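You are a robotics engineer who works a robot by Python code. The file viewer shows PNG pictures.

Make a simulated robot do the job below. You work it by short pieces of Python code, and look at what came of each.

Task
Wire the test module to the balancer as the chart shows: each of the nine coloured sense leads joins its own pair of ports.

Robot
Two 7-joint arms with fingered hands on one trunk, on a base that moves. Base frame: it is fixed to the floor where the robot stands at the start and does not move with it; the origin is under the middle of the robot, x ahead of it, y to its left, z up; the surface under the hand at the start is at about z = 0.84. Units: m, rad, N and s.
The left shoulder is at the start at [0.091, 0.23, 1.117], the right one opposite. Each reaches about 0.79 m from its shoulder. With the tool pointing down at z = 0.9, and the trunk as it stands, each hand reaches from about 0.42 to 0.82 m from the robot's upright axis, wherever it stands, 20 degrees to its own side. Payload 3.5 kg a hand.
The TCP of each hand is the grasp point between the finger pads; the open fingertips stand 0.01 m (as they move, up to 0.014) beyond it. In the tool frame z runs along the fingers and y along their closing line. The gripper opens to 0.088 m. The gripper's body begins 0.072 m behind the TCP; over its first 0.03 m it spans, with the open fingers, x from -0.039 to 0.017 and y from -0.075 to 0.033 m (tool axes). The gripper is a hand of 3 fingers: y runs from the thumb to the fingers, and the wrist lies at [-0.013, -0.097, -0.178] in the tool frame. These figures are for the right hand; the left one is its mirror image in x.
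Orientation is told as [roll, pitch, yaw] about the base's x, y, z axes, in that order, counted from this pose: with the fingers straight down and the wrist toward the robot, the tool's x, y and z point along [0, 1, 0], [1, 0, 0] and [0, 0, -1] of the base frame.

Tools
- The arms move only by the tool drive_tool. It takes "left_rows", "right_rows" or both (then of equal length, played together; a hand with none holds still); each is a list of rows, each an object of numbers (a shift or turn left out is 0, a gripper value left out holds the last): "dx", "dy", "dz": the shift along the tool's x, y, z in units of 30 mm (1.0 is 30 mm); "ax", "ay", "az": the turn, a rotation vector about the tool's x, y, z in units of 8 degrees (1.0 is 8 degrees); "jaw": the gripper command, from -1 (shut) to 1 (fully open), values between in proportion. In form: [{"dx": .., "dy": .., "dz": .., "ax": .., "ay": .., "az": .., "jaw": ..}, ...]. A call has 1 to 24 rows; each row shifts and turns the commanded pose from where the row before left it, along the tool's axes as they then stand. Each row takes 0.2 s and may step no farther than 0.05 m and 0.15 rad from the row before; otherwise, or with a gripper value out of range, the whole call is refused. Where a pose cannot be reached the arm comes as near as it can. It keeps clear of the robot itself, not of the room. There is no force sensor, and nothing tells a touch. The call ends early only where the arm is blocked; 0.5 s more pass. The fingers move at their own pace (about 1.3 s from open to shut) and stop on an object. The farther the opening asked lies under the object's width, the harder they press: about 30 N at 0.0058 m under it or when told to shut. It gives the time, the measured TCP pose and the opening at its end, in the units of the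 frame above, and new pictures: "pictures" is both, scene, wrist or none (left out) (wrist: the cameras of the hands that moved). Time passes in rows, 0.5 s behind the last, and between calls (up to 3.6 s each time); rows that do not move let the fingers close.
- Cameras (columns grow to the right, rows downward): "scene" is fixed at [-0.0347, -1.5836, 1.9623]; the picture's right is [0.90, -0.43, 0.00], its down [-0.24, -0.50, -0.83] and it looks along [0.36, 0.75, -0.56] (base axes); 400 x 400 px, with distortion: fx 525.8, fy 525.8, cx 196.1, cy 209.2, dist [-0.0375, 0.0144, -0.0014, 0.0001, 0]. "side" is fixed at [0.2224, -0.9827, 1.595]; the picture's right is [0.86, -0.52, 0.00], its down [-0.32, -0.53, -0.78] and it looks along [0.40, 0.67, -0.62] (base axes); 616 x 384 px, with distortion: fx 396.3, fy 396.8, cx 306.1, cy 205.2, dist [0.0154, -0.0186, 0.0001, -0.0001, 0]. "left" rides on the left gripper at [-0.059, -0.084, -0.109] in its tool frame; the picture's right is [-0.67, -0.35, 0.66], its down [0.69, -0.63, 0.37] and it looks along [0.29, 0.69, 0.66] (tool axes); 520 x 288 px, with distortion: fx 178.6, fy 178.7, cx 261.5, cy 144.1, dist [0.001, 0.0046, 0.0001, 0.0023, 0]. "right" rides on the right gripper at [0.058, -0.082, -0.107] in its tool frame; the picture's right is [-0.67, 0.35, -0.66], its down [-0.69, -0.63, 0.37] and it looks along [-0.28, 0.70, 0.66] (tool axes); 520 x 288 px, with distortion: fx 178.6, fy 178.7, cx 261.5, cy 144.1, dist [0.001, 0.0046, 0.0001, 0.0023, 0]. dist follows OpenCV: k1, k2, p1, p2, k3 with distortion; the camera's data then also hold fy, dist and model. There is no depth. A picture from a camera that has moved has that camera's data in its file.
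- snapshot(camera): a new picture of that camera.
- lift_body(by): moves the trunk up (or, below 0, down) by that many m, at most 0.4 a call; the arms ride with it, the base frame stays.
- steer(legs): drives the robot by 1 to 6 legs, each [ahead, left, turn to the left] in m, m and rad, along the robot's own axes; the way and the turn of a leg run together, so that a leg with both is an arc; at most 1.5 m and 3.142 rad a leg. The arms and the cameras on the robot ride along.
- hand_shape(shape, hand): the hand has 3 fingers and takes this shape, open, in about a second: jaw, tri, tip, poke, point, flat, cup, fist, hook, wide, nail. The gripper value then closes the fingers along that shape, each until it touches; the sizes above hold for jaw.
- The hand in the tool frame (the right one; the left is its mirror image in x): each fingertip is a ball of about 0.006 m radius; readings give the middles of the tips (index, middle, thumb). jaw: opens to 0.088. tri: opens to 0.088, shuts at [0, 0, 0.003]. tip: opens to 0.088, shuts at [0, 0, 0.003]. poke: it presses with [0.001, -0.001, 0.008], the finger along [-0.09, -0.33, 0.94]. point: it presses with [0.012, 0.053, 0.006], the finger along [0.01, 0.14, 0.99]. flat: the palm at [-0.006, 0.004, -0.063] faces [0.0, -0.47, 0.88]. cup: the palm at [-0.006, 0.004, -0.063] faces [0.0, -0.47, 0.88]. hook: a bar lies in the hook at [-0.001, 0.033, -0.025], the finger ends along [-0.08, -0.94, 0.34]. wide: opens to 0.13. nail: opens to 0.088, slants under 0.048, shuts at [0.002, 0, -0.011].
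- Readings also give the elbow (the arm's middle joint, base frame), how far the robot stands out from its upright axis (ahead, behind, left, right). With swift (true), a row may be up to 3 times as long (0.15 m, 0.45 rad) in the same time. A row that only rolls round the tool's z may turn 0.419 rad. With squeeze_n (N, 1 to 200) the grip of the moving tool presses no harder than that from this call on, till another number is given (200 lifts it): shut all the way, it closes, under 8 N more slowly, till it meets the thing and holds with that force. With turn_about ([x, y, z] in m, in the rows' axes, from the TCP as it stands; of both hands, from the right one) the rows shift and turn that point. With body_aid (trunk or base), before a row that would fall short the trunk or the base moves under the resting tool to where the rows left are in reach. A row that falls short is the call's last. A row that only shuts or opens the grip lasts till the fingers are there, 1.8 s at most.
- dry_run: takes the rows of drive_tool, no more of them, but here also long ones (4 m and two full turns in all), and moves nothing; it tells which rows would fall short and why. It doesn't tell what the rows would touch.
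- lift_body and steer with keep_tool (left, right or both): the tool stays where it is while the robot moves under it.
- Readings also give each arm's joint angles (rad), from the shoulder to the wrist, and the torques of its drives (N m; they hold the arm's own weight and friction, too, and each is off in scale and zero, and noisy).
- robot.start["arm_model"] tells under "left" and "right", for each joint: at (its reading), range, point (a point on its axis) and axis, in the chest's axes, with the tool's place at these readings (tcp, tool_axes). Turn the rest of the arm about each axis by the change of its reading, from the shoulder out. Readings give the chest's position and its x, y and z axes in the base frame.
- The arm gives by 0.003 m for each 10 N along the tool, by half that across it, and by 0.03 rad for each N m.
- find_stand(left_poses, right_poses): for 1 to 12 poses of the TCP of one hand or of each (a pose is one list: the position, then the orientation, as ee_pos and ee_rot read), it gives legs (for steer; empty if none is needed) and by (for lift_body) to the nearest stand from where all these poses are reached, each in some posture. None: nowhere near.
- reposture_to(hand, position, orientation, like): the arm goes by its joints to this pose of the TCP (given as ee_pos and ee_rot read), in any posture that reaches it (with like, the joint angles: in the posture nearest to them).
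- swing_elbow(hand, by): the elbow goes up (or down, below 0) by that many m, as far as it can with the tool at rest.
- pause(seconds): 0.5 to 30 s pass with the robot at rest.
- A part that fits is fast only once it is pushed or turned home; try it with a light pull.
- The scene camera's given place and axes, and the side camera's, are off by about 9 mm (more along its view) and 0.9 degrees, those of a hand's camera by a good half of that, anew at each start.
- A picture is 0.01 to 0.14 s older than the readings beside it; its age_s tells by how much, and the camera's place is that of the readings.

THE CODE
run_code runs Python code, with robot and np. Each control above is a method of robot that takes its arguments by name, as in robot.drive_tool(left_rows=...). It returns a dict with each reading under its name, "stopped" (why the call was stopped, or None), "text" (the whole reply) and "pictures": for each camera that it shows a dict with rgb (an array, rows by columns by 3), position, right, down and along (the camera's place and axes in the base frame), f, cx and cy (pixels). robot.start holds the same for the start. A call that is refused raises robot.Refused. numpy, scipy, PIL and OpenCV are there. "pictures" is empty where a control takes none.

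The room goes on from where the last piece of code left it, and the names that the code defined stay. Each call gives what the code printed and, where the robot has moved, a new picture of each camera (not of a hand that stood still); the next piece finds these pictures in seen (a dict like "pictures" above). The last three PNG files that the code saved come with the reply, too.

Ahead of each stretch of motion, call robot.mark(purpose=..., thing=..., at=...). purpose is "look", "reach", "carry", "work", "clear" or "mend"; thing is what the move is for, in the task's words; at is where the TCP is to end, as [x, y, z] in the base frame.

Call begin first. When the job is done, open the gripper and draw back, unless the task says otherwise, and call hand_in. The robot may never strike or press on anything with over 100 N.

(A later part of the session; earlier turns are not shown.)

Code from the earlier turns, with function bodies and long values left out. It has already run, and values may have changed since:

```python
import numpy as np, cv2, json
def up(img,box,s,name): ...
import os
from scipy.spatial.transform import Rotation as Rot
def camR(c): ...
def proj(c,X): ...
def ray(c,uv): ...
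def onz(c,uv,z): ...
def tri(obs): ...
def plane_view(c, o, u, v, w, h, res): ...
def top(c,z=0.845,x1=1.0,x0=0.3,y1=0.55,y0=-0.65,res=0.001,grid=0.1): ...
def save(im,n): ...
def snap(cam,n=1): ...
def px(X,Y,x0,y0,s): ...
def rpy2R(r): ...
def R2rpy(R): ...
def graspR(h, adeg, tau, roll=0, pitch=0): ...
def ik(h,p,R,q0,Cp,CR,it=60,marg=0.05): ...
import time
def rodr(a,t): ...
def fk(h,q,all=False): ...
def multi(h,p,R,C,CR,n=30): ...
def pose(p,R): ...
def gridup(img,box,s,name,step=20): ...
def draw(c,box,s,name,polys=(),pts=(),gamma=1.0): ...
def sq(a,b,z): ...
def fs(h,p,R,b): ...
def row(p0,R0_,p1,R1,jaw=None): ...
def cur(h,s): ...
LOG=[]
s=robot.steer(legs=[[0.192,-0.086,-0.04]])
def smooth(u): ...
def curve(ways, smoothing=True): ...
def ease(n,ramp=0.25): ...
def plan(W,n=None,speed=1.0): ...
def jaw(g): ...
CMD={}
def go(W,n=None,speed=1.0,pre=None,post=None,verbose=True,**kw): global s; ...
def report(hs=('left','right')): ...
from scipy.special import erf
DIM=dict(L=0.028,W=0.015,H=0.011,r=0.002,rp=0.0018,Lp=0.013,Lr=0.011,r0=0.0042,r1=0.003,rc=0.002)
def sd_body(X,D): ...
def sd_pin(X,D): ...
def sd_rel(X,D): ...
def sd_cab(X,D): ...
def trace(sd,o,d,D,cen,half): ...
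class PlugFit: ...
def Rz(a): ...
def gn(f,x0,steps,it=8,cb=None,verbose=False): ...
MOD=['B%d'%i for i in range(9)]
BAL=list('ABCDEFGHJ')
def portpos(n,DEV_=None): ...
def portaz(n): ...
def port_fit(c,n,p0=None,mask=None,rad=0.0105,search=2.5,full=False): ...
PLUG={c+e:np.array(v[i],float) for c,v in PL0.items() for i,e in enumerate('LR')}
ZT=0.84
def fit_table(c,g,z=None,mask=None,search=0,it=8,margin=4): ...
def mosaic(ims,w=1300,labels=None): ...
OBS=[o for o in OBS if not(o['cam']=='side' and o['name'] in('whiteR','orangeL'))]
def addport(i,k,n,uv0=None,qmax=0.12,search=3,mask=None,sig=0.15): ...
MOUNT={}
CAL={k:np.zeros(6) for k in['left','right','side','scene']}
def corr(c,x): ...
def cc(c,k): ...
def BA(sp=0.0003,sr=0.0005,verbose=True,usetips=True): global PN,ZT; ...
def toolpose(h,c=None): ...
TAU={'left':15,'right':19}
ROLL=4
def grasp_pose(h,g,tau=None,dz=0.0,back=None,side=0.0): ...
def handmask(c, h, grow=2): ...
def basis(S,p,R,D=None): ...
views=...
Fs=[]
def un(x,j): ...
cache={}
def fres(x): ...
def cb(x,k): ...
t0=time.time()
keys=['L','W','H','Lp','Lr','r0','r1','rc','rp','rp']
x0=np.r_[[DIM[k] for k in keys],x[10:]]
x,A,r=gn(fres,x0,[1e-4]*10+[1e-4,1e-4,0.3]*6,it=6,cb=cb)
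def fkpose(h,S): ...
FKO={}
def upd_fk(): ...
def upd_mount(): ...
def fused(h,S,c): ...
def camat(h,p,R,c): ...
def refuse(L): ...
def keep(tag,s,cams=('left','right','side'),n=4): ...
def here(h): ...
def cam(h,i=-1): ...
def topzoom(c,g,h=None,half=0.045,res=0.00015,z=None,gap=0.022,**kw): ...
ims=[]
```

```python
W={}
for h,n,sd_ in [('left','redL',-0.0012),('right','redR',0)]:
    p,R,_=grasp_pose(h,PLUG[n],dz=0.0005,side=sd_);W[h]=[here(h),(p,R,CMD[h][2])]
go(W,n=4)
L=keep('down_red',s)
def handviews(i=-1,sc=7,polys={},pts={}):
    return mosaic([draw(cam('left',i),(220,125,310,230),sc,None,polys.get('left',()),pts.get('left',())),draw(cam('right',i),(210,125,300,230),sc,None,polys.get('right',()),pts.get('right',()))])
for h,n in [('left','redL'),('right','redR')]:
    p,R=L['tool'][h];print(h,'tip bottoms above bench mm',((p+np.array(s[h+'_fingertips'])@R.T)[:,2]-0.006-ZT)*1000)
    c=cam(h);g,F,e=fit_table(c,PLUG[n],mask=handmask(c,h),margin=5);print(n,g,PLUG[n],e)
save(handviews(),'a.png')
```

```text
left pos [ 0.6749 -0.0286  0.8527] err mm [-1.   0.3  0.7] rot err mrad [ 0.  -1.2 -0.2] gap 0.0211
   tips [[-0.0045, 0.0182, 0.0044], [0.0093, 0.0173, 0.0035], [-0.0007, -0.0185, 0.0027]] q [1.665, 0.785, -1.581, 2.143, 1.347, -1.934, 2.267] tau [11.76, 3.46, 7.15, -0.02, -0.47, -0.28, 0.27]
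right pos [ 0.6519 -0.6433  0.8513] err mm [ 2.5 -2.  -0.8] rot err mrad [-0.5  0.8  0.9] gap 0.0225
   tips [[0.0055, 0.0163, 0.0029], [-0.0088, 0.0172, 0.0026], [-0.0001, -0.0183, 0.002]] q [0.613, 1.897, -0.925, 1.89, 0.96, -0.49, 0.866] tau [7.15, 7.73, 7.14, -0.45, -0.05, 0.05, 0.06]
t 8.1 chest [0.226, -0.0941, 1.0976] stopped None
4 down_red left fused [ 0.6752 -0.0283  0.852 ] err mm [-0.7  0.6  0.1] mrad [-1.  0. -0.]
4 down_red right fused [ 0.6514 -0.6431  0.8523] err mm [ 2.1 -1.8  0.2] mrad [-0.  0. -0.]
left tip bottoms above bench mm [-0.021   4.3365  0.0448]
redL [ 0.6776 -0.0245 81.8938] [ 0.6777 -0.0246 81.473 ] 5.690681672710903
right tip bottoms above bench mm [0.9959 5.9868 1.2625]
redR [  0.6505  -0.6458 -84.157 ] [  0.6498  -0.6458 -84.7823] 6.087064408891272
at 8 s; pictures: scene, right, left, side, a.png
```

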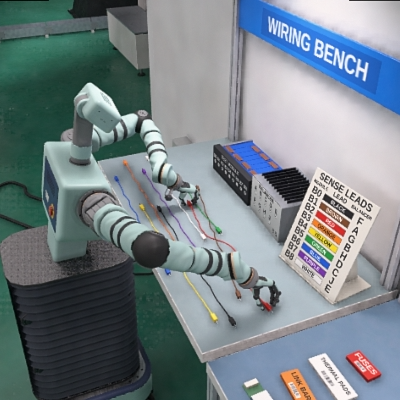

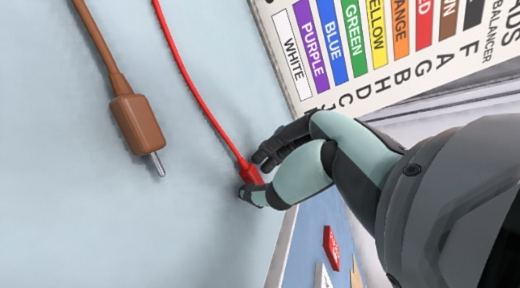

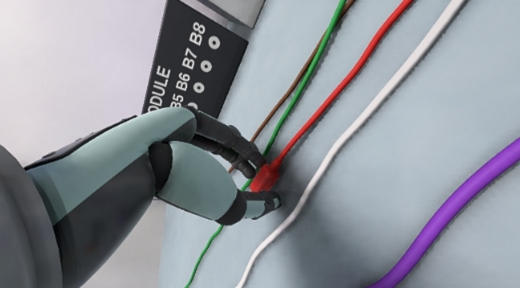

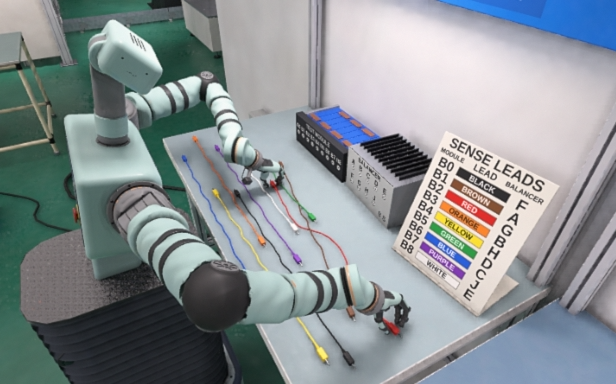

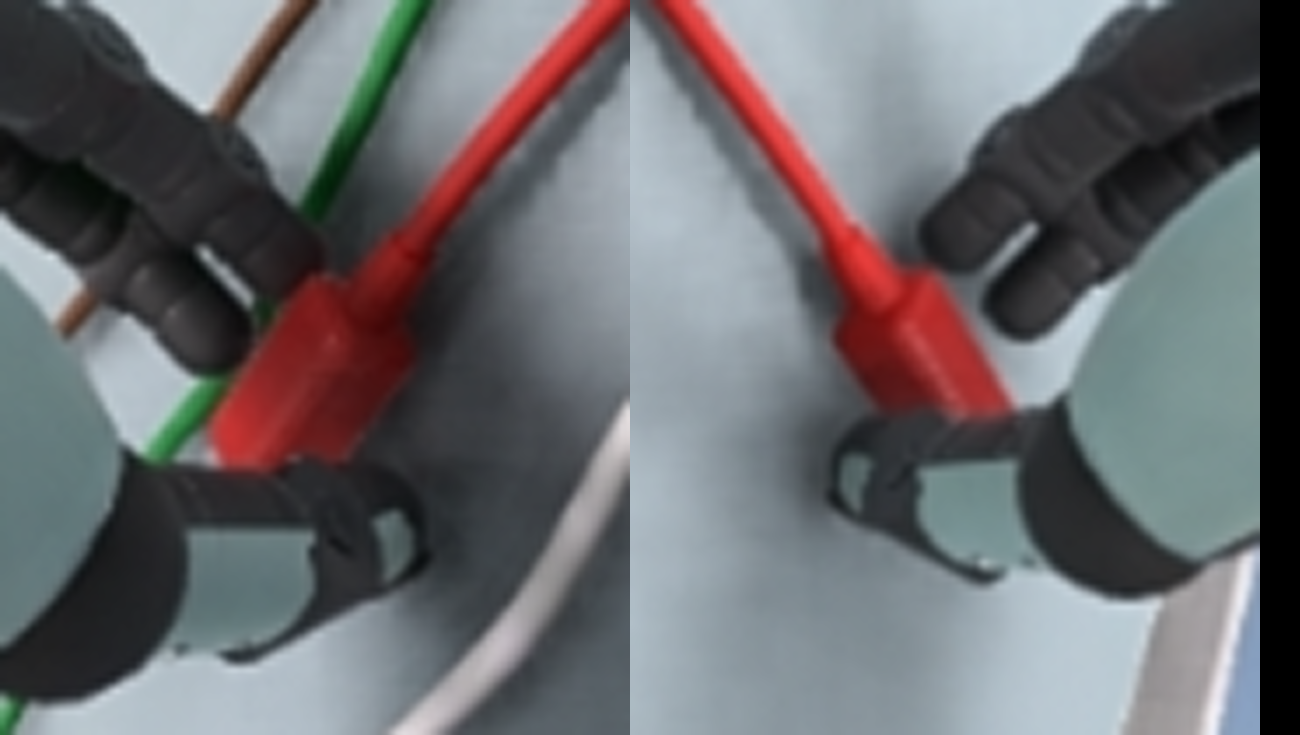

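```python
p,R,_=grasp_pose('right',PLUG['redR'],dz=0.0003)
pr,Rr,_=here('right');pl,Rl,_=here('left')
s=robot.drive_tool(left_rows=[dict(jaw=CMD['left'][2]),dict(jaw=-1)],right_rows=[row(pr,Rr,p,Rr,CMD['right'][2]),dict(jaw=-1)])
CMD['left']=(pl,Rl,-1);CMD['right']=(p,Rr,-1);report()
L=keep('shut_red',s)
for h,n in [('left','redL'),('right','redR')]:
    p,R=L['tool'][h];print(h,'tip bottoms above bench mm',((p+np.array(s[h+'_fingertips'])@R.T)[:,2]-0.006-ZT)*1000)
save(handviews(),'a.png')
```

```text
left pos [ 0.6736 -0.0262  0.8526] err mm [-1.6  2.1  0.6] rot err mrad [ 0.8 -1.6 -0. ] gap 0.0065
   tips [[-0.005, 0.0087, 0.0027], [0.0098, 0.0102, 0.0032], [0.0005, -0.0101, 0.0025]] q [1.667, 0.785, -1.583, 2.147, 1.347, -1.936, 2.271] tau [11.66, 4.11, 7.05, -0.02, -0.52, -0.27, 0.28]
right pos [ 0.6488 -0.6387  0.8518] err mm [-0.6  2.6 -0.1] rot err mrad [-0.3  0.4  1.1] gap 0.007
   tips [[0.0057, 0.008, 0.0038], [-0.0082, 0.008, 0.0027], [-0.0009, -0.0111, 0.0017]] q [0.607, 1.901, -0.923, 1.906, 0.937, -0.497, 0.895] tau [7.01, 7.36, 6.81, -0.2, 0.08, 0.22, 0.08]
t 9.7 chest [0.226, -0.0941, 1.0976] stopped None
5 shut_red left fused [ 0.6742 -0.0276  0.8525] err mm [-1.   0.7  0.5] mrad [-0. -1. -1.]
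5 shut_red right fused [ 0.6488 -0.6395  0.8519] err mm [-0.5  1.8  0.1] mrad [-1.  0. -0.]
left tip bottoms above bench mm [1.356  4.7846 1.6421]
right tip bottoms above bench mm [-0.8786  4.6828  1.9303]
at 10 s; pictures: scene, right, left, side, a.png
```

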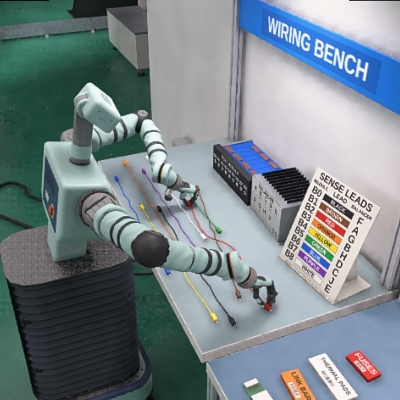

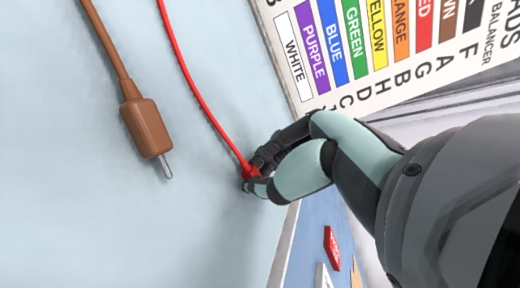

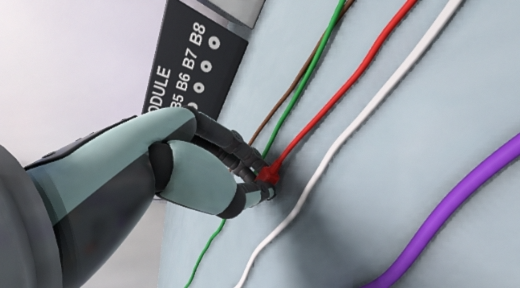

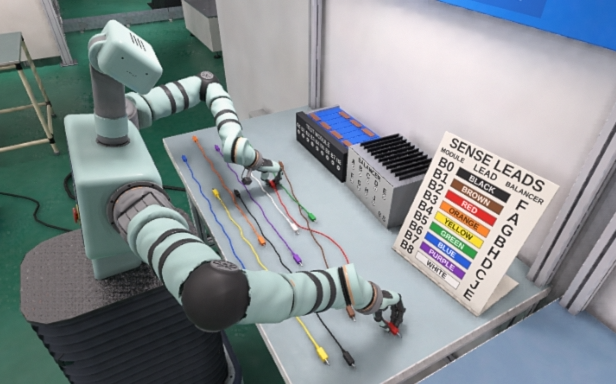

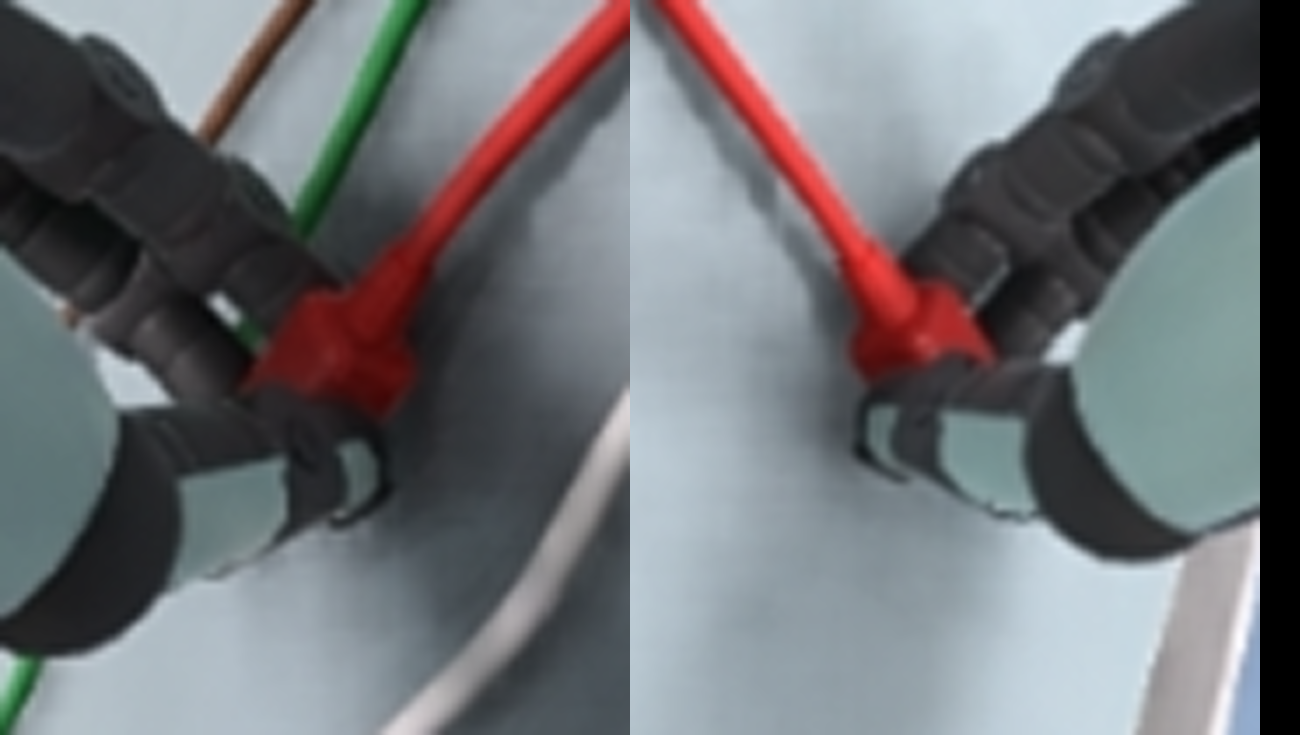

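```python
ims=[]
for i in (4,5):
    ims+=[draw(cam('left',i),(243,150,293,205),12,None,gamma=0.65),draw(cam('right',i),(228,150,278,205),12,None,gamma=0.65)]
save(mosaic(ims),'a.png')
save(mosaic([draw(LOG[i]['pics']['side'],b,10,None) for i in (4,5) for b in [(365,290,420,345),(250,150,305,205)]]),'b.png')
```

```text
at 10 s; pictures: a.png, b.png
```

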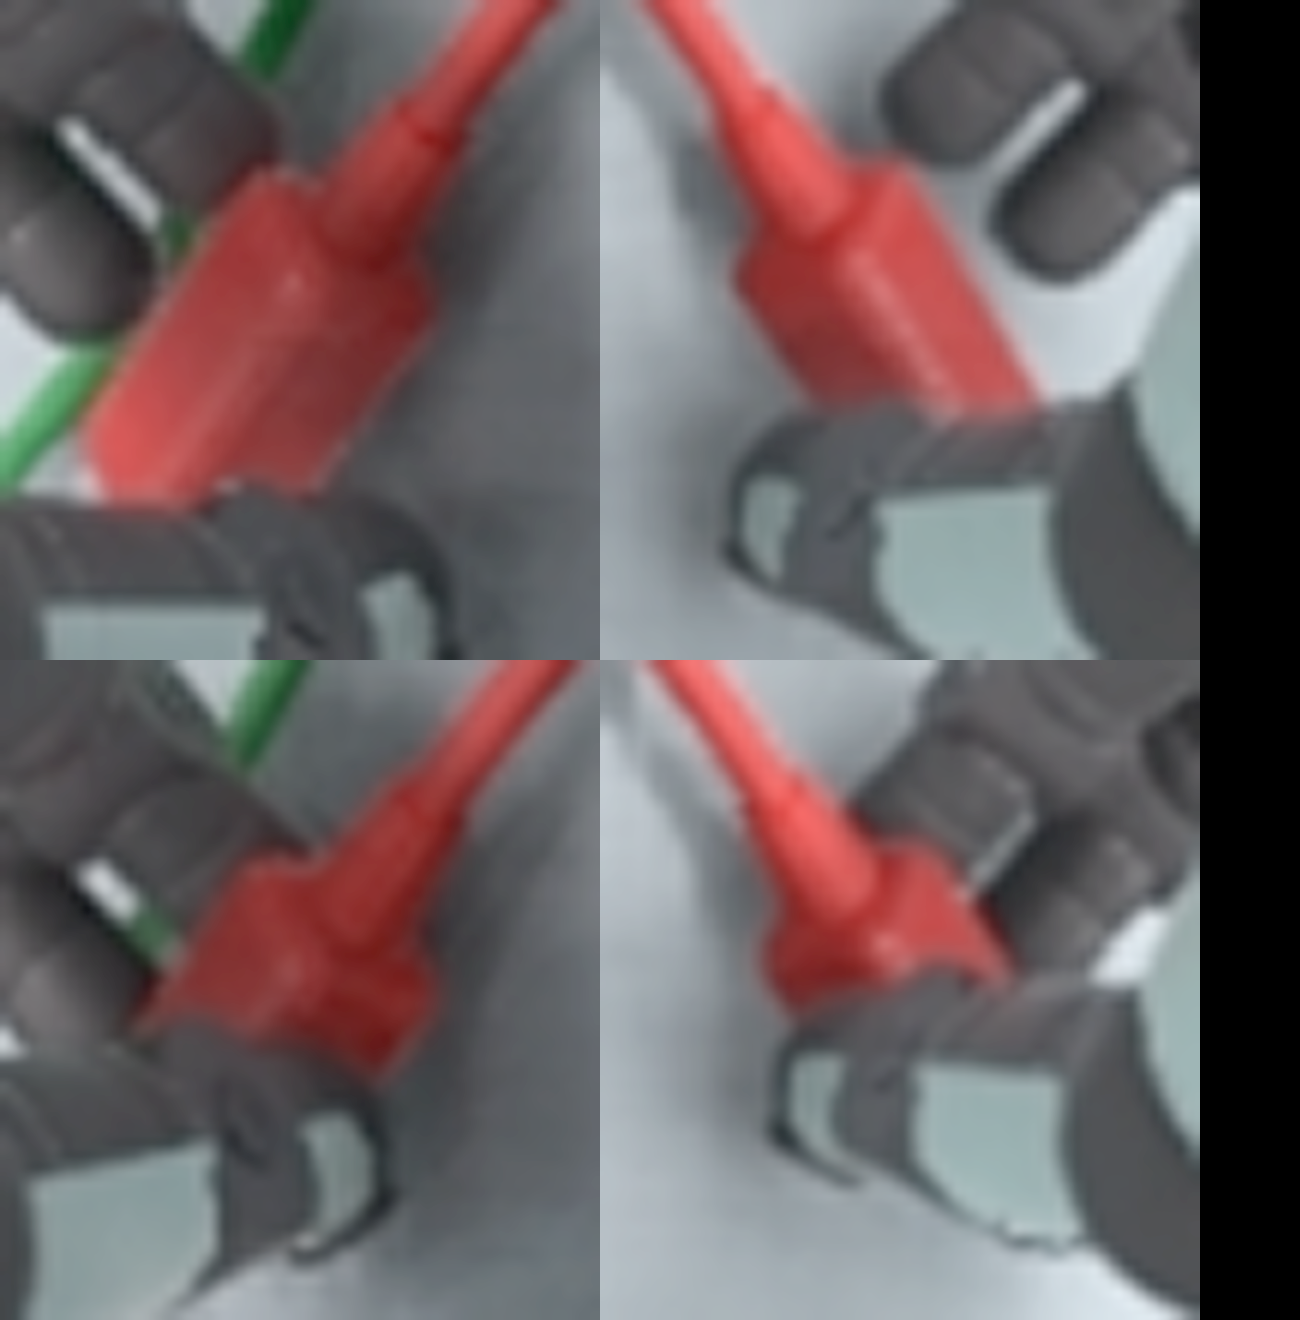

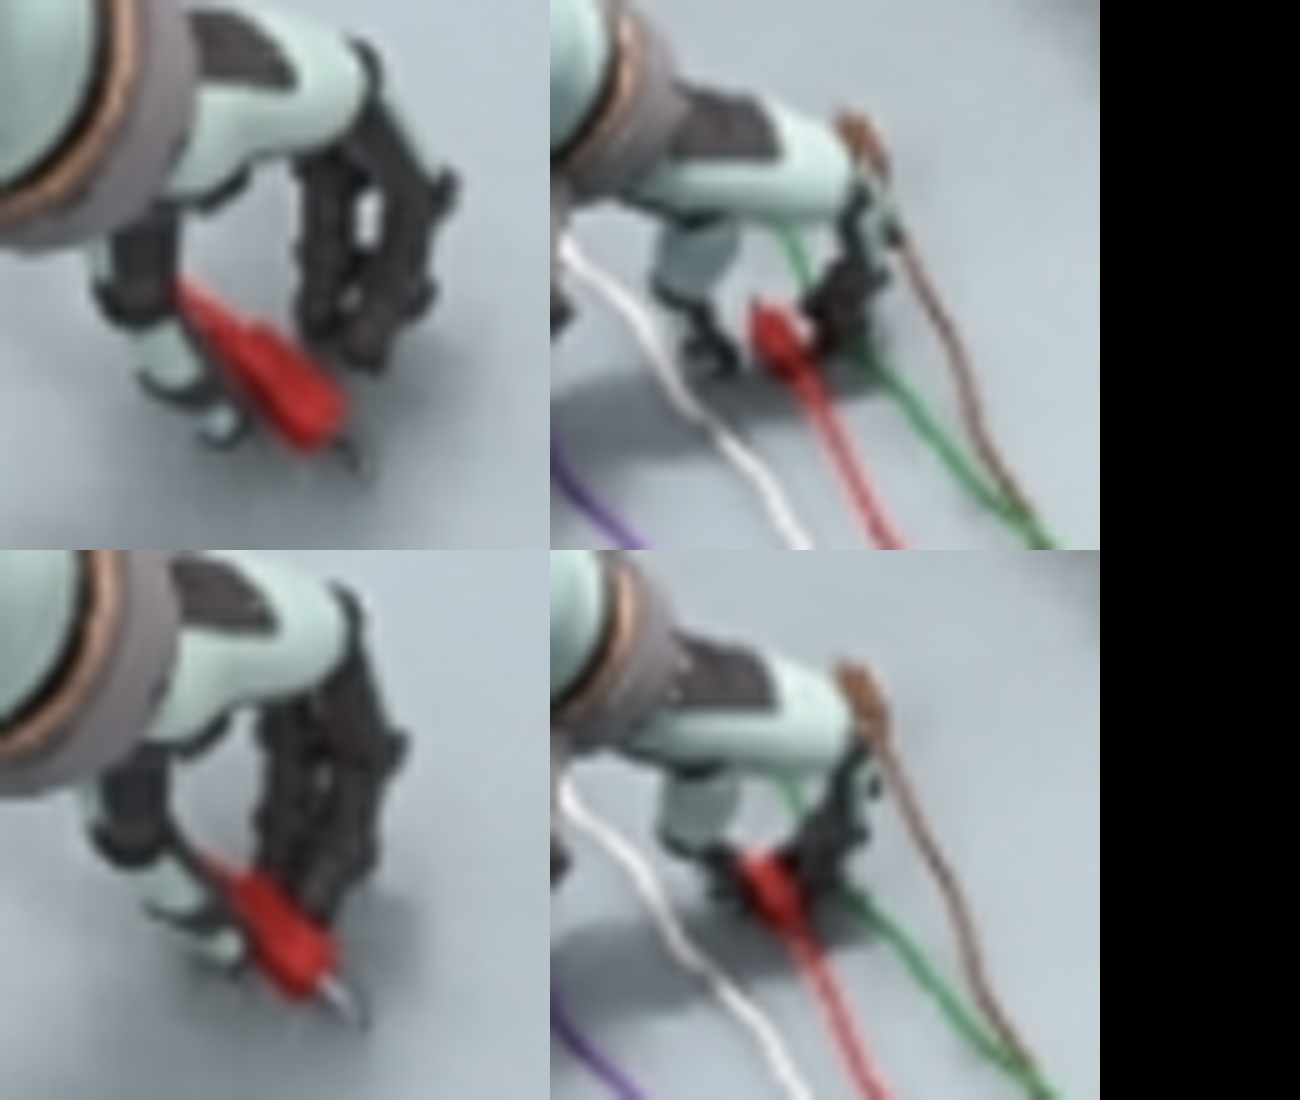

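```python
THUMB={'left':np.array([px(x,y-660,243,150,12) for x,y in[(-300,1075),(0,1055),(140,1045),(175,1015),(215,1020),(280,1045),(340,1062),(385,1090),(400,1190),(330,1270),(100,1400),(-300,1600)]]),
       'right':np.array([px(x-600,y-660,228,150,12) for x,y in[(770,1130),(778,1040),(810,1012),(880,985),(930,962),(975,975),(1000,985),(1150,985),(1500,985),(1500,1500),(1000,1260),(850,1190)]])}
def thumbmask(h,grow=1.3,shape=(288,520)):
    m=np.zeros((shape[0]*4,shape[1]*4),np.uint8);cv2.fillPoly(m,[np.round((THUMB[h]+.5)*4-.5).astype(np.int32)],1)
    k=int(grow*4);m=cv2.dilate(m,cv2.getStructuringElement(cv2.MORPH_ELLIPSE,(2*k+1,)*2))
    return cv2.resize(m.astype(np.float32),shape[::-1],interpolation=cv2.INTER_AREA)>0.5
class HandFit(PlugFit):
    shadow=False
    def __init__(S,c,p,R,mask=None,margin=3,sig=0.6,usepin=False,ring=1.6):
        super().__init__(c,p,R,mask=mask,margin=margin,sig=sig,usepin=usepin);D=S.D
        # background: nearest pixels outside the plug's outline
        x0,x1,y0,y1=max(S.u.min()-8,0),min(S.u.max()+9,c['rgb'].shape[1]),max(S.v.min()-8,0),min(S.v.max()+9,c['rgb'].shape[0])
        gx,gy=np.meshgrid(np.arange(x0,x1),np.arange(y0,y1));d=ray(c,np.c_[gx.ravel(),gy.ravel()].astype(float))@R;o=R.T@(c['position']-p);dm=[]
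        for f,cen,half in [(sd_body,[0,0,0],0.02),(sd_rel,[-D['L']/2-D['Lr']/2,0,0],0.012),(sd_pin,[D['L']/2+D['Lp']/2,0,0],0.012),(sd_cab,[-D['L']/2-D['Lr']-0.008,0,0],0.016)]:
            a,te,n,tm=trace(f,o,d,D,cen,half);dm.append(a/(tm*S.ang.mean()))
        dm=np.min(dm,0).reshape(gx.shape);good=(dm>ring).astype(np.float32)
        if mask is not None: good*=~mask[y0:y1,x0:x1]
        I=c['f32'][y0:y1,x0:x1];num=0;den=0
        for sg,w in[(0.8,1),(2,0.02),(5,0.0003)]:
            num=num+w*cv2.GaussianBlur(I*good[...,None],(0,0),sg);den=den+w*cv2.GaussianBlur(good,(0,0),sg)
        S.bg=(num/(den[...,None]+1e-12))[S.v-y0,S.u-x0].astype(float);S.poly=np.ones((len(S.u),1))
    def res(S,p,R,D=None,full=False):
        B=S.basis(p,R,D);rem=B[:,-1:];B=B[:,:-1];I=S.I-rem*S.bg;Bw=B*S.w[:,None]
        m=(Bw.sum(1)@(I*S.w[:,None]))/((Bw.sum(1)**2).sum()+1e-9)
        co=np.linalg.solve(Bw.T@Bw+2e-2*np.eye(B.shape[1]),Bw.T@(I*S.w[:,None]));r=I-B@co
        if full:return r
        y=r.mean(1,keepdims=True);return (np.c_[y,(r-y)*1.5]*S.w[:,None]).ravel()
def apply(p,R,x): return p+R@x[:3],R@Rot.from_rotvec(np.radians(x[3:])).as_matrix()
def fit_hand(c,h,p,R,sig,noise=14,mask=None,reps=3,**kw):
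    # sig: prior sigmas (along, side, up in m; roll, pitch, yaw in degrees)
    x=np.zeros(6);sig=np.array(sig,float)
    for rep in range(reps):
        F=HandFit(c,*apply(p,R,x),mask=thumbmask(h) if mask is None else mask,ring=2.5 if rep==0 else 1.6,margin=4 if rep==0 else 3,**kw)
        x,A,r=gn(lambda x:np.r_[F.res(*apply(p,R,x))/noise,x/sig],x,[1e-4]*3+[0.5,0.3,0.3],it=6,cb=lambda x,k:F.reweight(*apply(p,R,x),k=25))
    C=np.linalg.inv(A);Jt=np.zeros((3,6));Jt[:,:3]=np.eye(3);l=(DIM['L']/2+DIM['Lp'])*np.pi/180;Jt[1,5]=l;Jt[2,4]=-l
    return (*apply(p,R,x),dict(x=x,sd=np.sqrt(np.diag(C)),tipsd=np.sqrt(np.diag(Jt@C@Jt.T)),F=F,rms=r[:-6].std()*noise,C=C))
TIPL=DIM['L']/2+DIM['Lp']
ims=[];INH={}
for h,n in [('left','redL'),('right','redR')]:
    c=cam(h);pt,Rt=LOG[-1]['tool'][h];p0=np.r_[PLUG[n][:2],ZT+0.00515];R0p=Rz(PLUG[n][2])
    for sig in ([0.003,0.003,0.0003,10,0.7,5],[0.003,0.003,0.001,10,5,5]):
        p,R,d=fit_hand(c,h,p0,R0p,sig)
        print(h,'x',np.r_[d['x'][:3]*1000,d['x'][3:]].round(2),'sd',np.r_[d['sd'][:3]*1000,d['sd'][3:]].round(2),'tipsd',(d['tipsd']*1000).round(2),'rms %.1f'%d['rms'],'in tool',(Rt.T@(p-pt)*1000).round(1),(Rt.T@R[:,0]).round(3),'tip',(Rt.T@(p+R[:,0]*TIPL-pt)*1000).round(1))
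        ims.append(d['F'].show(p,R,sc=10,pad=3))
        if h not in INH: INH[h]=(Rt.T@(p-pt),Rt.T@R)
save(mosaic(ims),'a.png')
```

```text
left x [-1.17  4.3   1.79 -9.76  0.55  1.  ] sd [0.2  0.21 0.19 1.61 0.6  0.6 ] tipsd [0.2  0.38 0.35] rms 3.9 in tool [ 1.3 -1.5  4.1] [ 0.963 -0.018  0.267] tip [27.7 -2.  11.4]
left x [-3.34  8.48  5.63 -2.16 -7.02  8.96] sd [0.24 0.24 0.23 1.69 1.39 1.4 ] tipsd [0.24 0.75 0.75] rms 4.1 in tool [ 0.3 -5.4 -0.5] [ 0.98  -0.15   0.127] tip [27.1 -9.5  3. ]
right x [-1.49 -0.76  0.3   9.27  0.99  3.11] sd [0.23 0.25 0.21 1.27 0.42 0.36] tipsd [0.23 0.3  0.28] rms 5.6 in tool [-3.1 -0.7  5.9] [-0.938  0.055  0.342] tip [-28.8   0.8  15.2]
right x [-1.23  0.96 -1.19 10.51  6.66  8.23] sd [0.27 0.27 0.24 1.22 0.57 0.44] tipsd [0.27 0.33 0.38] rms 5.7 in tool [-2.8  0.9  7.5] [-0.893  0.145  0.427] tip [-27.3   4.9  19.2]
at 10 s; pictures: a.png
```

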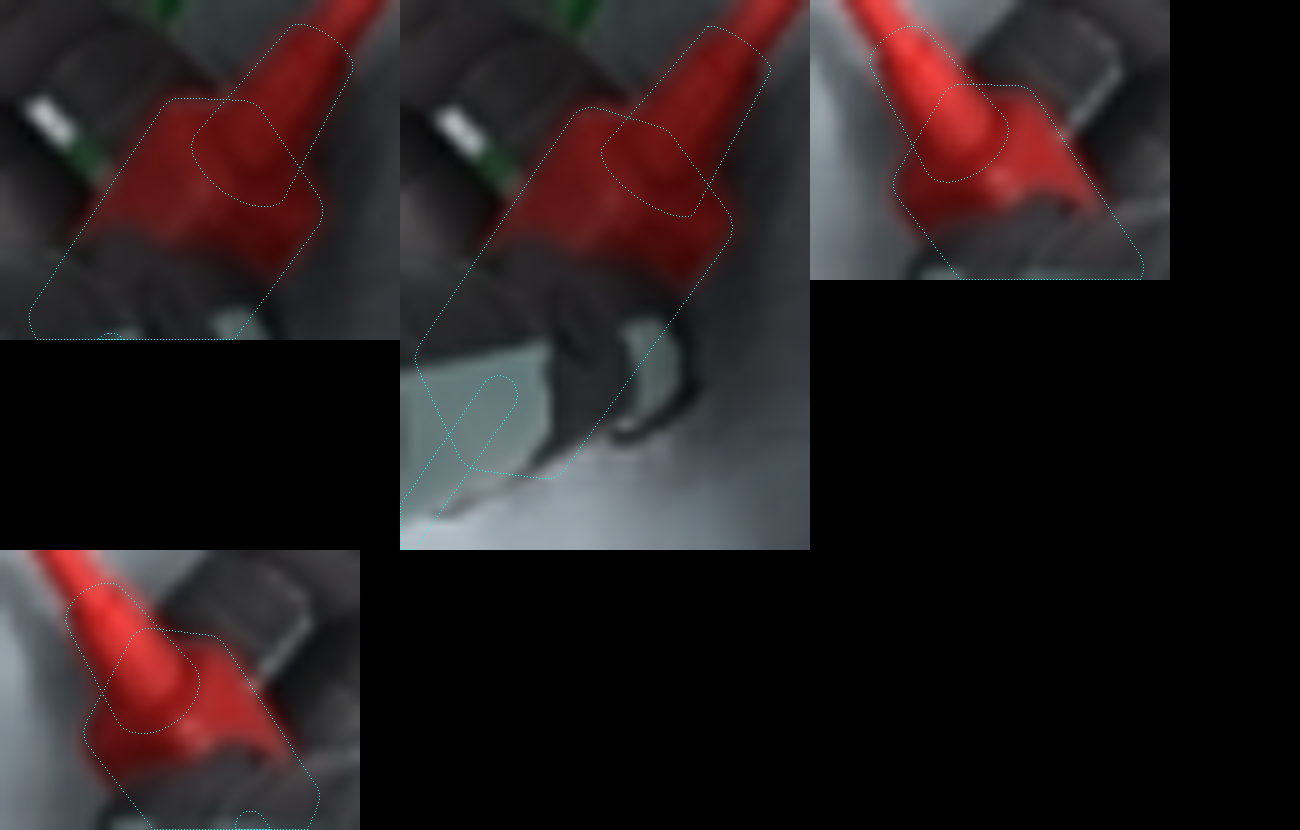

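```python
def Dd(e):
    D=dict(DIM)
    for k in('L','W','H'):D[k]+=2*e
    for k in('r','r0','r1','rc','rp'):D[k]+=e
    return D
def fit_hand(c,h,p,R,sig,noise=35,mask=None,reps=2,extra=None,**kw):
    x=np.zeros(7);sig=np.r_[np.array(sig,float),0.001]
    for rep in range(reps):
        F=HandFit(c,*apply(p,R,x[:6]),mask=thumbmask(h) if mask is None else mask,ring=2.5 if rep==0 else 1.8,margin=4 if rep==0 else 3,**kw)
        f=lambda x:np.r_[F.res(*apply(p,R,x[:6]),Dd(x[6]))/noise,x/sig,extra(*apply(p,R,x[:6])) if extra else []]
        x,A,r=gn(f,x,[1e-4]*3+[0.5,0.3,0.3,5e-5],it=7,cb=lambda x,k:F.reweight(*apply(p,R,x[:6]),Dd(x[6]),k=25))
    C=np.linalg.inv(A)[:6,:6];Jt=np.zeros((3,6));Jt[:,:3]=np.eye(3);l=TIPL*np.pi/180;Jt[1,5]=l;Jt[2,4]=-l
    return (*apply(p,R,x[:6]),dict(x=x,sd=np.sqrt(np.diag(C)),tipsd=np.sqrt(np.diag(Jt@C@Jt.T)),F=F,rms=F.res(*apply(p,R,x[:6]),Dd(x[6])).std(),C=C))
def desc(h,p,R,d,pt,Rt):
    print(h,'x',np.r_[d['x'][:3]*1000,d['x'][3:6],d['x'][6]*1000].round(2),'tipsd',(d['tipsd']*1000).round(2),'rms %.1f'%d['rms'],'in tool',(Rt.T@(p-pt)*1000).round(1),(Rt.T@R[:,0]).round(3),'tip',(Rt.T@(p+R[:,0]*TIPL-pt)*1000).round(1))
ims=[]
for h,n in [('left','redL'),('right','redR')]:
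    c=cam(h);pt,Rt=LOG[-1]['tool'][h];p0=np.r_[PLUG[n][:2],ZT+0.0058];R0p=Rz(PLUG[n][2])
    p,R,d=fit_hand(c,h,p0,R0p,[0.003,0.003,0.0003,15,0.7,5]);desc(h,p,R,d,pt,Rt)
    ims.append(d['F'].show(p,R,sc=10,pad=3));INH[h]=(Rt.T@(p-pt),Rt.T@R)
save(mosaic(ims),'a.png')
def align(a,b):
    v=np.cross(a,b);n=np.linalg.norm(v);return rodr(v/(n+1e-12),np.arctan2(n,a@b))
def portaxis(n): return Rz(portaz(n))[:,0]
def insert_pose(h,n,stand,roll=ROLL,port=None,up=0.0):
    pc,Rc=INH[h];ax=portaxis(n);R=graspR(h,portaz(n),TAU[h],roll);R=align(R@Rc[:,0],ax)@R
    tip=pc+Rc[:,0]*TIPL
    return (portpos(n) if port is None else port)-ax*stand+[0,0,up]-R@tip,R
pl,Rl,_=here('left');pr,Rr,_=here('right')
fl=insert_pose('left','B2',0.02);fr=insert_pose('right','G',0.02)
W={'left':[(pl,Rl,-1),(pl+[0,0,0.025],Rl,-1),(np.array([0.72,0.03,0.905]),graspR('left',50,15,4),-1),(fl[0]-portaxis('B2')*0.035+[0,0,0.004],graspR('left',6,15,4),-1),(*fl,-1)],
   'right':[(pr,Rr,-1),(pr+[0,0,0.025],Rr,-1),(np.array([0.675,-0.45,0.915]),graspR('right',-52,19,4),-1),(fr[0]-portaxis('G')*0.05+[0,-0.015,0.01],graspR('right',-15,19,4),-1),(*fr,-1)]}
rows,ps=plan(W,speed=0.75);print(len(rows['left_rows']),fl[0],fr[0]);print(robot.dry_run(**rows)['text'])
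for h,o,n in [('left','right','G'),('right','left','B2')]:
    c=cc(camat(h,*W[h][-1][:2],LOG[-1]['pics'][h]),h);print(h,'sees other pin at',proj(c,portpos(n)-portaxis(n)*0.02),{k:proj(c,portpos(k)).round(0).tolist() for k in MOD+BAL})
```

```text
left x [-0.14  3.32  0.23 -9.91  0.06  1.27  0.13] tipsd [0.38 0.64 0.42] rms 4.1 in tool [ 2.1 -0.6  5.3] [ 0.966 -0.023  0.259] tip [28.5 -1.2 12.4]
right x [-1.51 -1.15 -0.03  8.2   0.12  2.44  0.08] tipsd [0.36 0.58 0.4 ] rms 5.6 in tool [-3.2 -1.1  5.5] [-0.944  0.043  0.328] tip [-29.1   0.1  14.5]
23 [0.8404 0.1063 0.8919] [ 0.8228 -0.2174  0.8863]
every row is in reach
left fingertips at the last pose, as now bent (base frame): [[0.836, 0.097, 0.889], [0.85, 0.095, 0.893], [0.842, 0.116, 0.89]]
right fingertips at the last pose, as now bent (base frame): [[0.818, -0.209, 0.881], [0.832, -0.211, 0.886], [0.822, -0.229, 0.883]]
left sees other pin at [214.7979  81.5401] {'B0': [262.0, 318.0], 'B1': [249.0, 258.0], 'B2': [239.0, 218.0], 'B3': [232.0, 188.0], 'B4': [227.0, 166.0], 'B5': [223.0, 148.0], 'B6': [220.0, 134.0], 'B7': [217.0, 122.0], 'B8': [215.0, 112.0], 'A': [188.0, 89.0], 'B': [189.0, 81.0], 'C': [189.0, 73.0], 'D': [190.0, 67.0], 'E': [190.0, 62.0], 'F': [213.0, 98.0], 'G': [212.0, 89.0], 'H': [210.0, 82.0], 'J': [209.0, 76.0]}
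right sees other pin at [300.7223  63.9473] {'B0': [306.0, 61.0], 'B1': [305.0, 66.0], 'B2': [304.0, 72.0], 'B3': [302.0, 79.0], 'B4': [301.0, 87.0], 'B5': [299.0, 96.0], 'B6': [297.0, 106.0], 'B7': [295.0, 118.0], 'B8': [292.0, 132.0], 'A': [325.0, 172.0], 'B': [324.0, 207.0], 'C': [323.0, 258.0], 'D': [323.0, 339.0], 'E': [324.0, 501.0], 'F': [282.0, 176.0], 'G': [274.0, 207.0], 'H': [264.0, 250.0], 'J': [250.0, 313.0]}
at 10 s; pictures: scene, side, a.png
```

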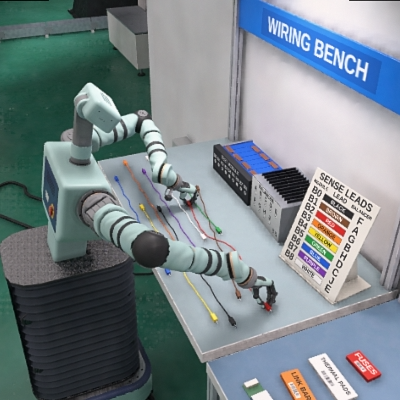

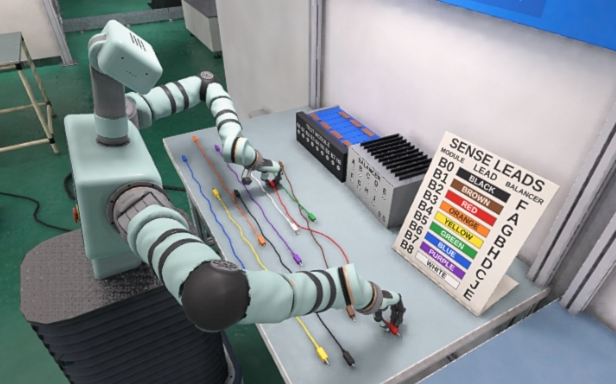

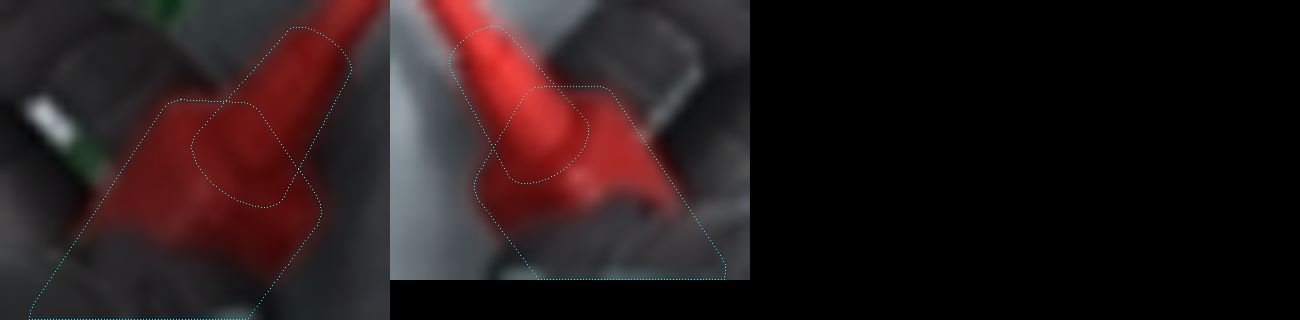

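```python
robot.mark(purpose='carry',thing='red sense lead to B2 and G',at=[float(v) for v in fl[0]])
go(W,speed=0.75)
L=keep('pre_red',s)
up(L['pics']['left']['rgb'],(170,40,330,288),4,'a.png');up(L['pics']['right']['rgb'],(200,40,360,288),4,'b.png')
```

```text
left pos [0.8396 0.1058 0.8933] err mm [-0.8 -0.5  1.4] rot err mrad [ 1.7 -1.5  7.6] gap 0.0067
   tips [[-0.005, 0.0087, 0.0027], [0.0098, 0.0085, 0.0027], [0.0005, -0.0101, 0.0025]] q [1.408, 1.049, -1.136, 1.173, 2.517, -1.255, -1.105] tau [14.09, 6.12, 7.25, -0.36, 0.34, 0.15, 0.29]
right pos [ 0.8228 -0.2179  0.8859] err mm [ 0.  -0.5 -0.4] rot err mrad [ 1.5 -4.8  3. ] gap 0.0068
   tips [[0.0002, 0.0089, 0.0022], [-0.0107, 0.0069, 0.0027], [-0.0021, -0.0109, 0.0022]] q [1.285, 0.84, -0.892, 1.422, 1.861, -1.098, -0.565] tau [19.96, 3.27, 8.43, 1.7, 0.23, 0.29, 0.05]
t 15.7 chest [0.2297, -0.0915, 1.095] stopped None
6 pre_red left fused [0.8408 0.1048 0.8926] err mm [ 0.4 -1.5  0.7] mrad [ 2. -2.  6.]
6 pre_red right fused [ 0.8229 -0.2178  0.8856] err mm [ 0.1 -0.4 -0.6] mrad [ 1. -4. -0.]
at 16 s; pictures: scene, right, left, side, a.png, b.png
```

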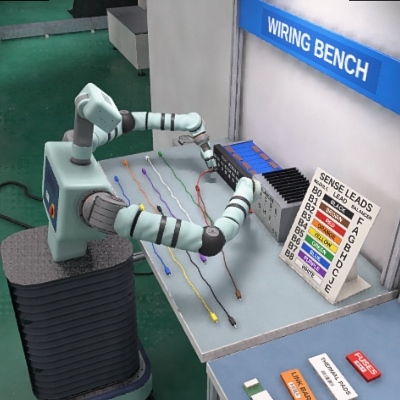

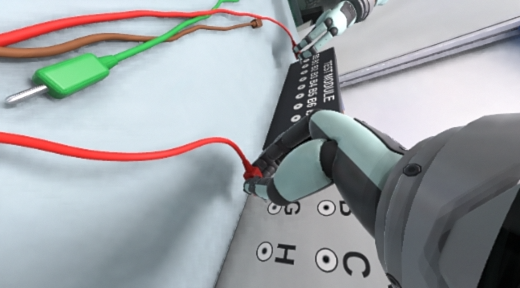

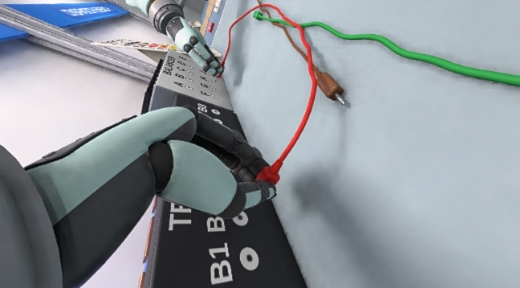

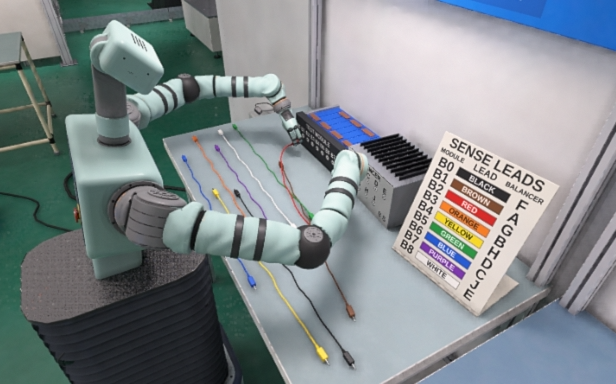

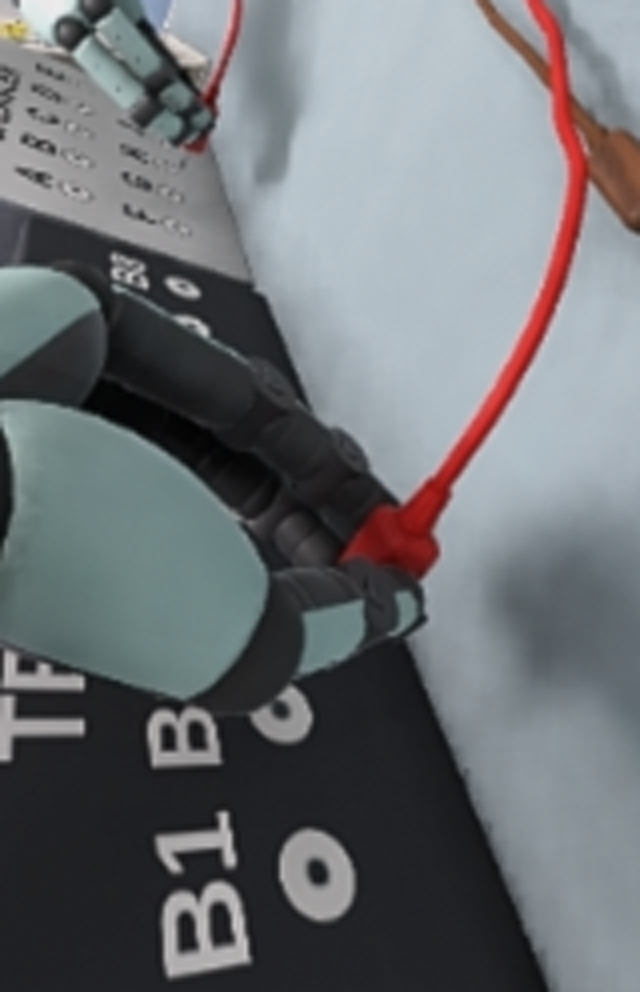

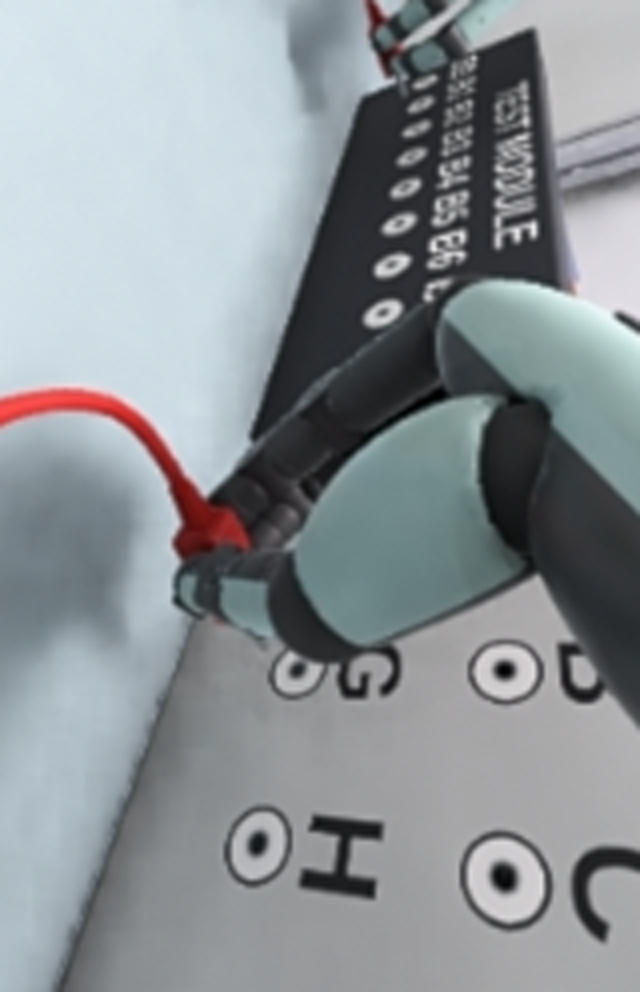

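```python
def fullmask(h,grow=2):
    m=np.zeros((288,520),np.uint8)
    if h=='left': pl=[[0,135],[100,125],[135,114],[180,105],[198,108],[230,125],[245,138],[262,152],[285,160],[283,183],[277,195],[262,203],[247,209],[236,217],[222,219],[170,206],[130,220],[90,288],[0,288]]
    else: pl=[[520,108],[440,122],[405,148],[355,120],[320,108],[308,113],[280,131],[262,152],[238,160],[241,178],[242,192],[262,202],[272,203],[283,206],[295,204],[335,186],[345,205],[372,235],[390,288],[520,288]]
    cv2.fillPoly(m,[np.array(pl)],1);return cv2.dilate(m,cv2.getStructuringElement(cv2.MORPH_ELLIPSE,(2*grow+1,)*2))>0
def colmask(c,thr=45):
    I=c['f32'];return cv2.dilate(((I.max(2)-I.min(2))>thr).astype(np.uint8),np.ones((3,3)))>0
USED=set()
def addports(i,h,search=3,qmax=0.1,names=None,verbose=True,minfrac=0.55):
    global OBS
    OBS=[o for o in OBS if not(o['i']==i and o['cam']==h and o['name'] in MOD+BAL)]
    c=cam(h,i);m=fullmask(h)|colmask(c);out=[]
    for n in names or MOD+BAL:
        if n in USED:continue
        u=proj(c,portpos(n));dist=np.linalg.norm(portpos(n)-c['position'])
        if not(3<u[0]<516 and 3<u[1]<284) or m[int(u[1]),int(u[0])] or dist>0.4:continue
        r=port_fit(c,n,search=search if dist<0.25 else min(search,2),mask=m)
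        if r and r['q']<(qmax if n in MOD else qmax*1.5) and r['frac']>minfrac and r['n']>25:
            OBS.append(dict(i=i,cam=h,name=n,uv=r['uv'],sig=0.12 if r['frac']>0.9 else 0.2));out.append('%s(%.1f,%.1f q%.2f f%.1f)'%(n,*(r['uv']-u),r['q'],r['frac']))
        elif verbose: out.append('%s-x%s'%(n,'' if not r else '(q%.2f)'%r['q']))
    if verbose:print(i,h,' '.join(out))
# ring profile from port C
c=cam('right');uvC=px(506,879,200,40,4);a=portaxis('C');d=ray(c,uvC);pC=c['position']+d*((portpos('C')-c['position'])@a)/(d@a);print(pC,portpos('C'))
im=plane_view(c,pC+0.015*Rz(portaz('C'))[:,1]+[0,0,0.015],-Rz(portaz('C'))[:,1],[0,0,-1],0.03,0.03,0.00005)
c2=cam('left');uvC=px(317,874,170,40,4);a=portaxis('B1');d=ray(c2,uvC);pB=c2['position']+d*((portpos('B1')-c2['position'])@a)/(d@a);print(pB,portpos('B1'))
im2=plane_view(c2,pB+0.015*Rz(portaz('B1'))[:,1]+[0,0,0.015],-Rz(portaz('B1'))[:,1],[0,0,-1],0.03,0.03,0.00005)
save(mosaic([im,im2]),'a.png')
for I in(im,im2):
    gy,gx=np.mgrid[:600,:600];r=np.hypot(gx-300,gy-300)*0.05;print([int(I.mean(2)[(r>=k)&(r<k+.5)].mean()) for k in np.arange(0,11,.5)])
```

```text
[ 0.8696 -0.2674  0.9344] [ 0.8697 -0.2662  0.933 ]
[0.8929 0.1375 0.888 ] [0.893  0.1387 0.8873]
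[12, 14, 25, 52, 96, 143, 180, 199, 204, 204, 205, 208, 203, 164, 103, 84, 117, 155, 169, 168, 167, 166]
[30, 28, 31, 50, 84, 120, 145, 157, 159, 158, 158, 158, 159, 162, 162, 138, 90, 49, 32, 31, 33, 34]
at 16 s; pictures: a.png
```

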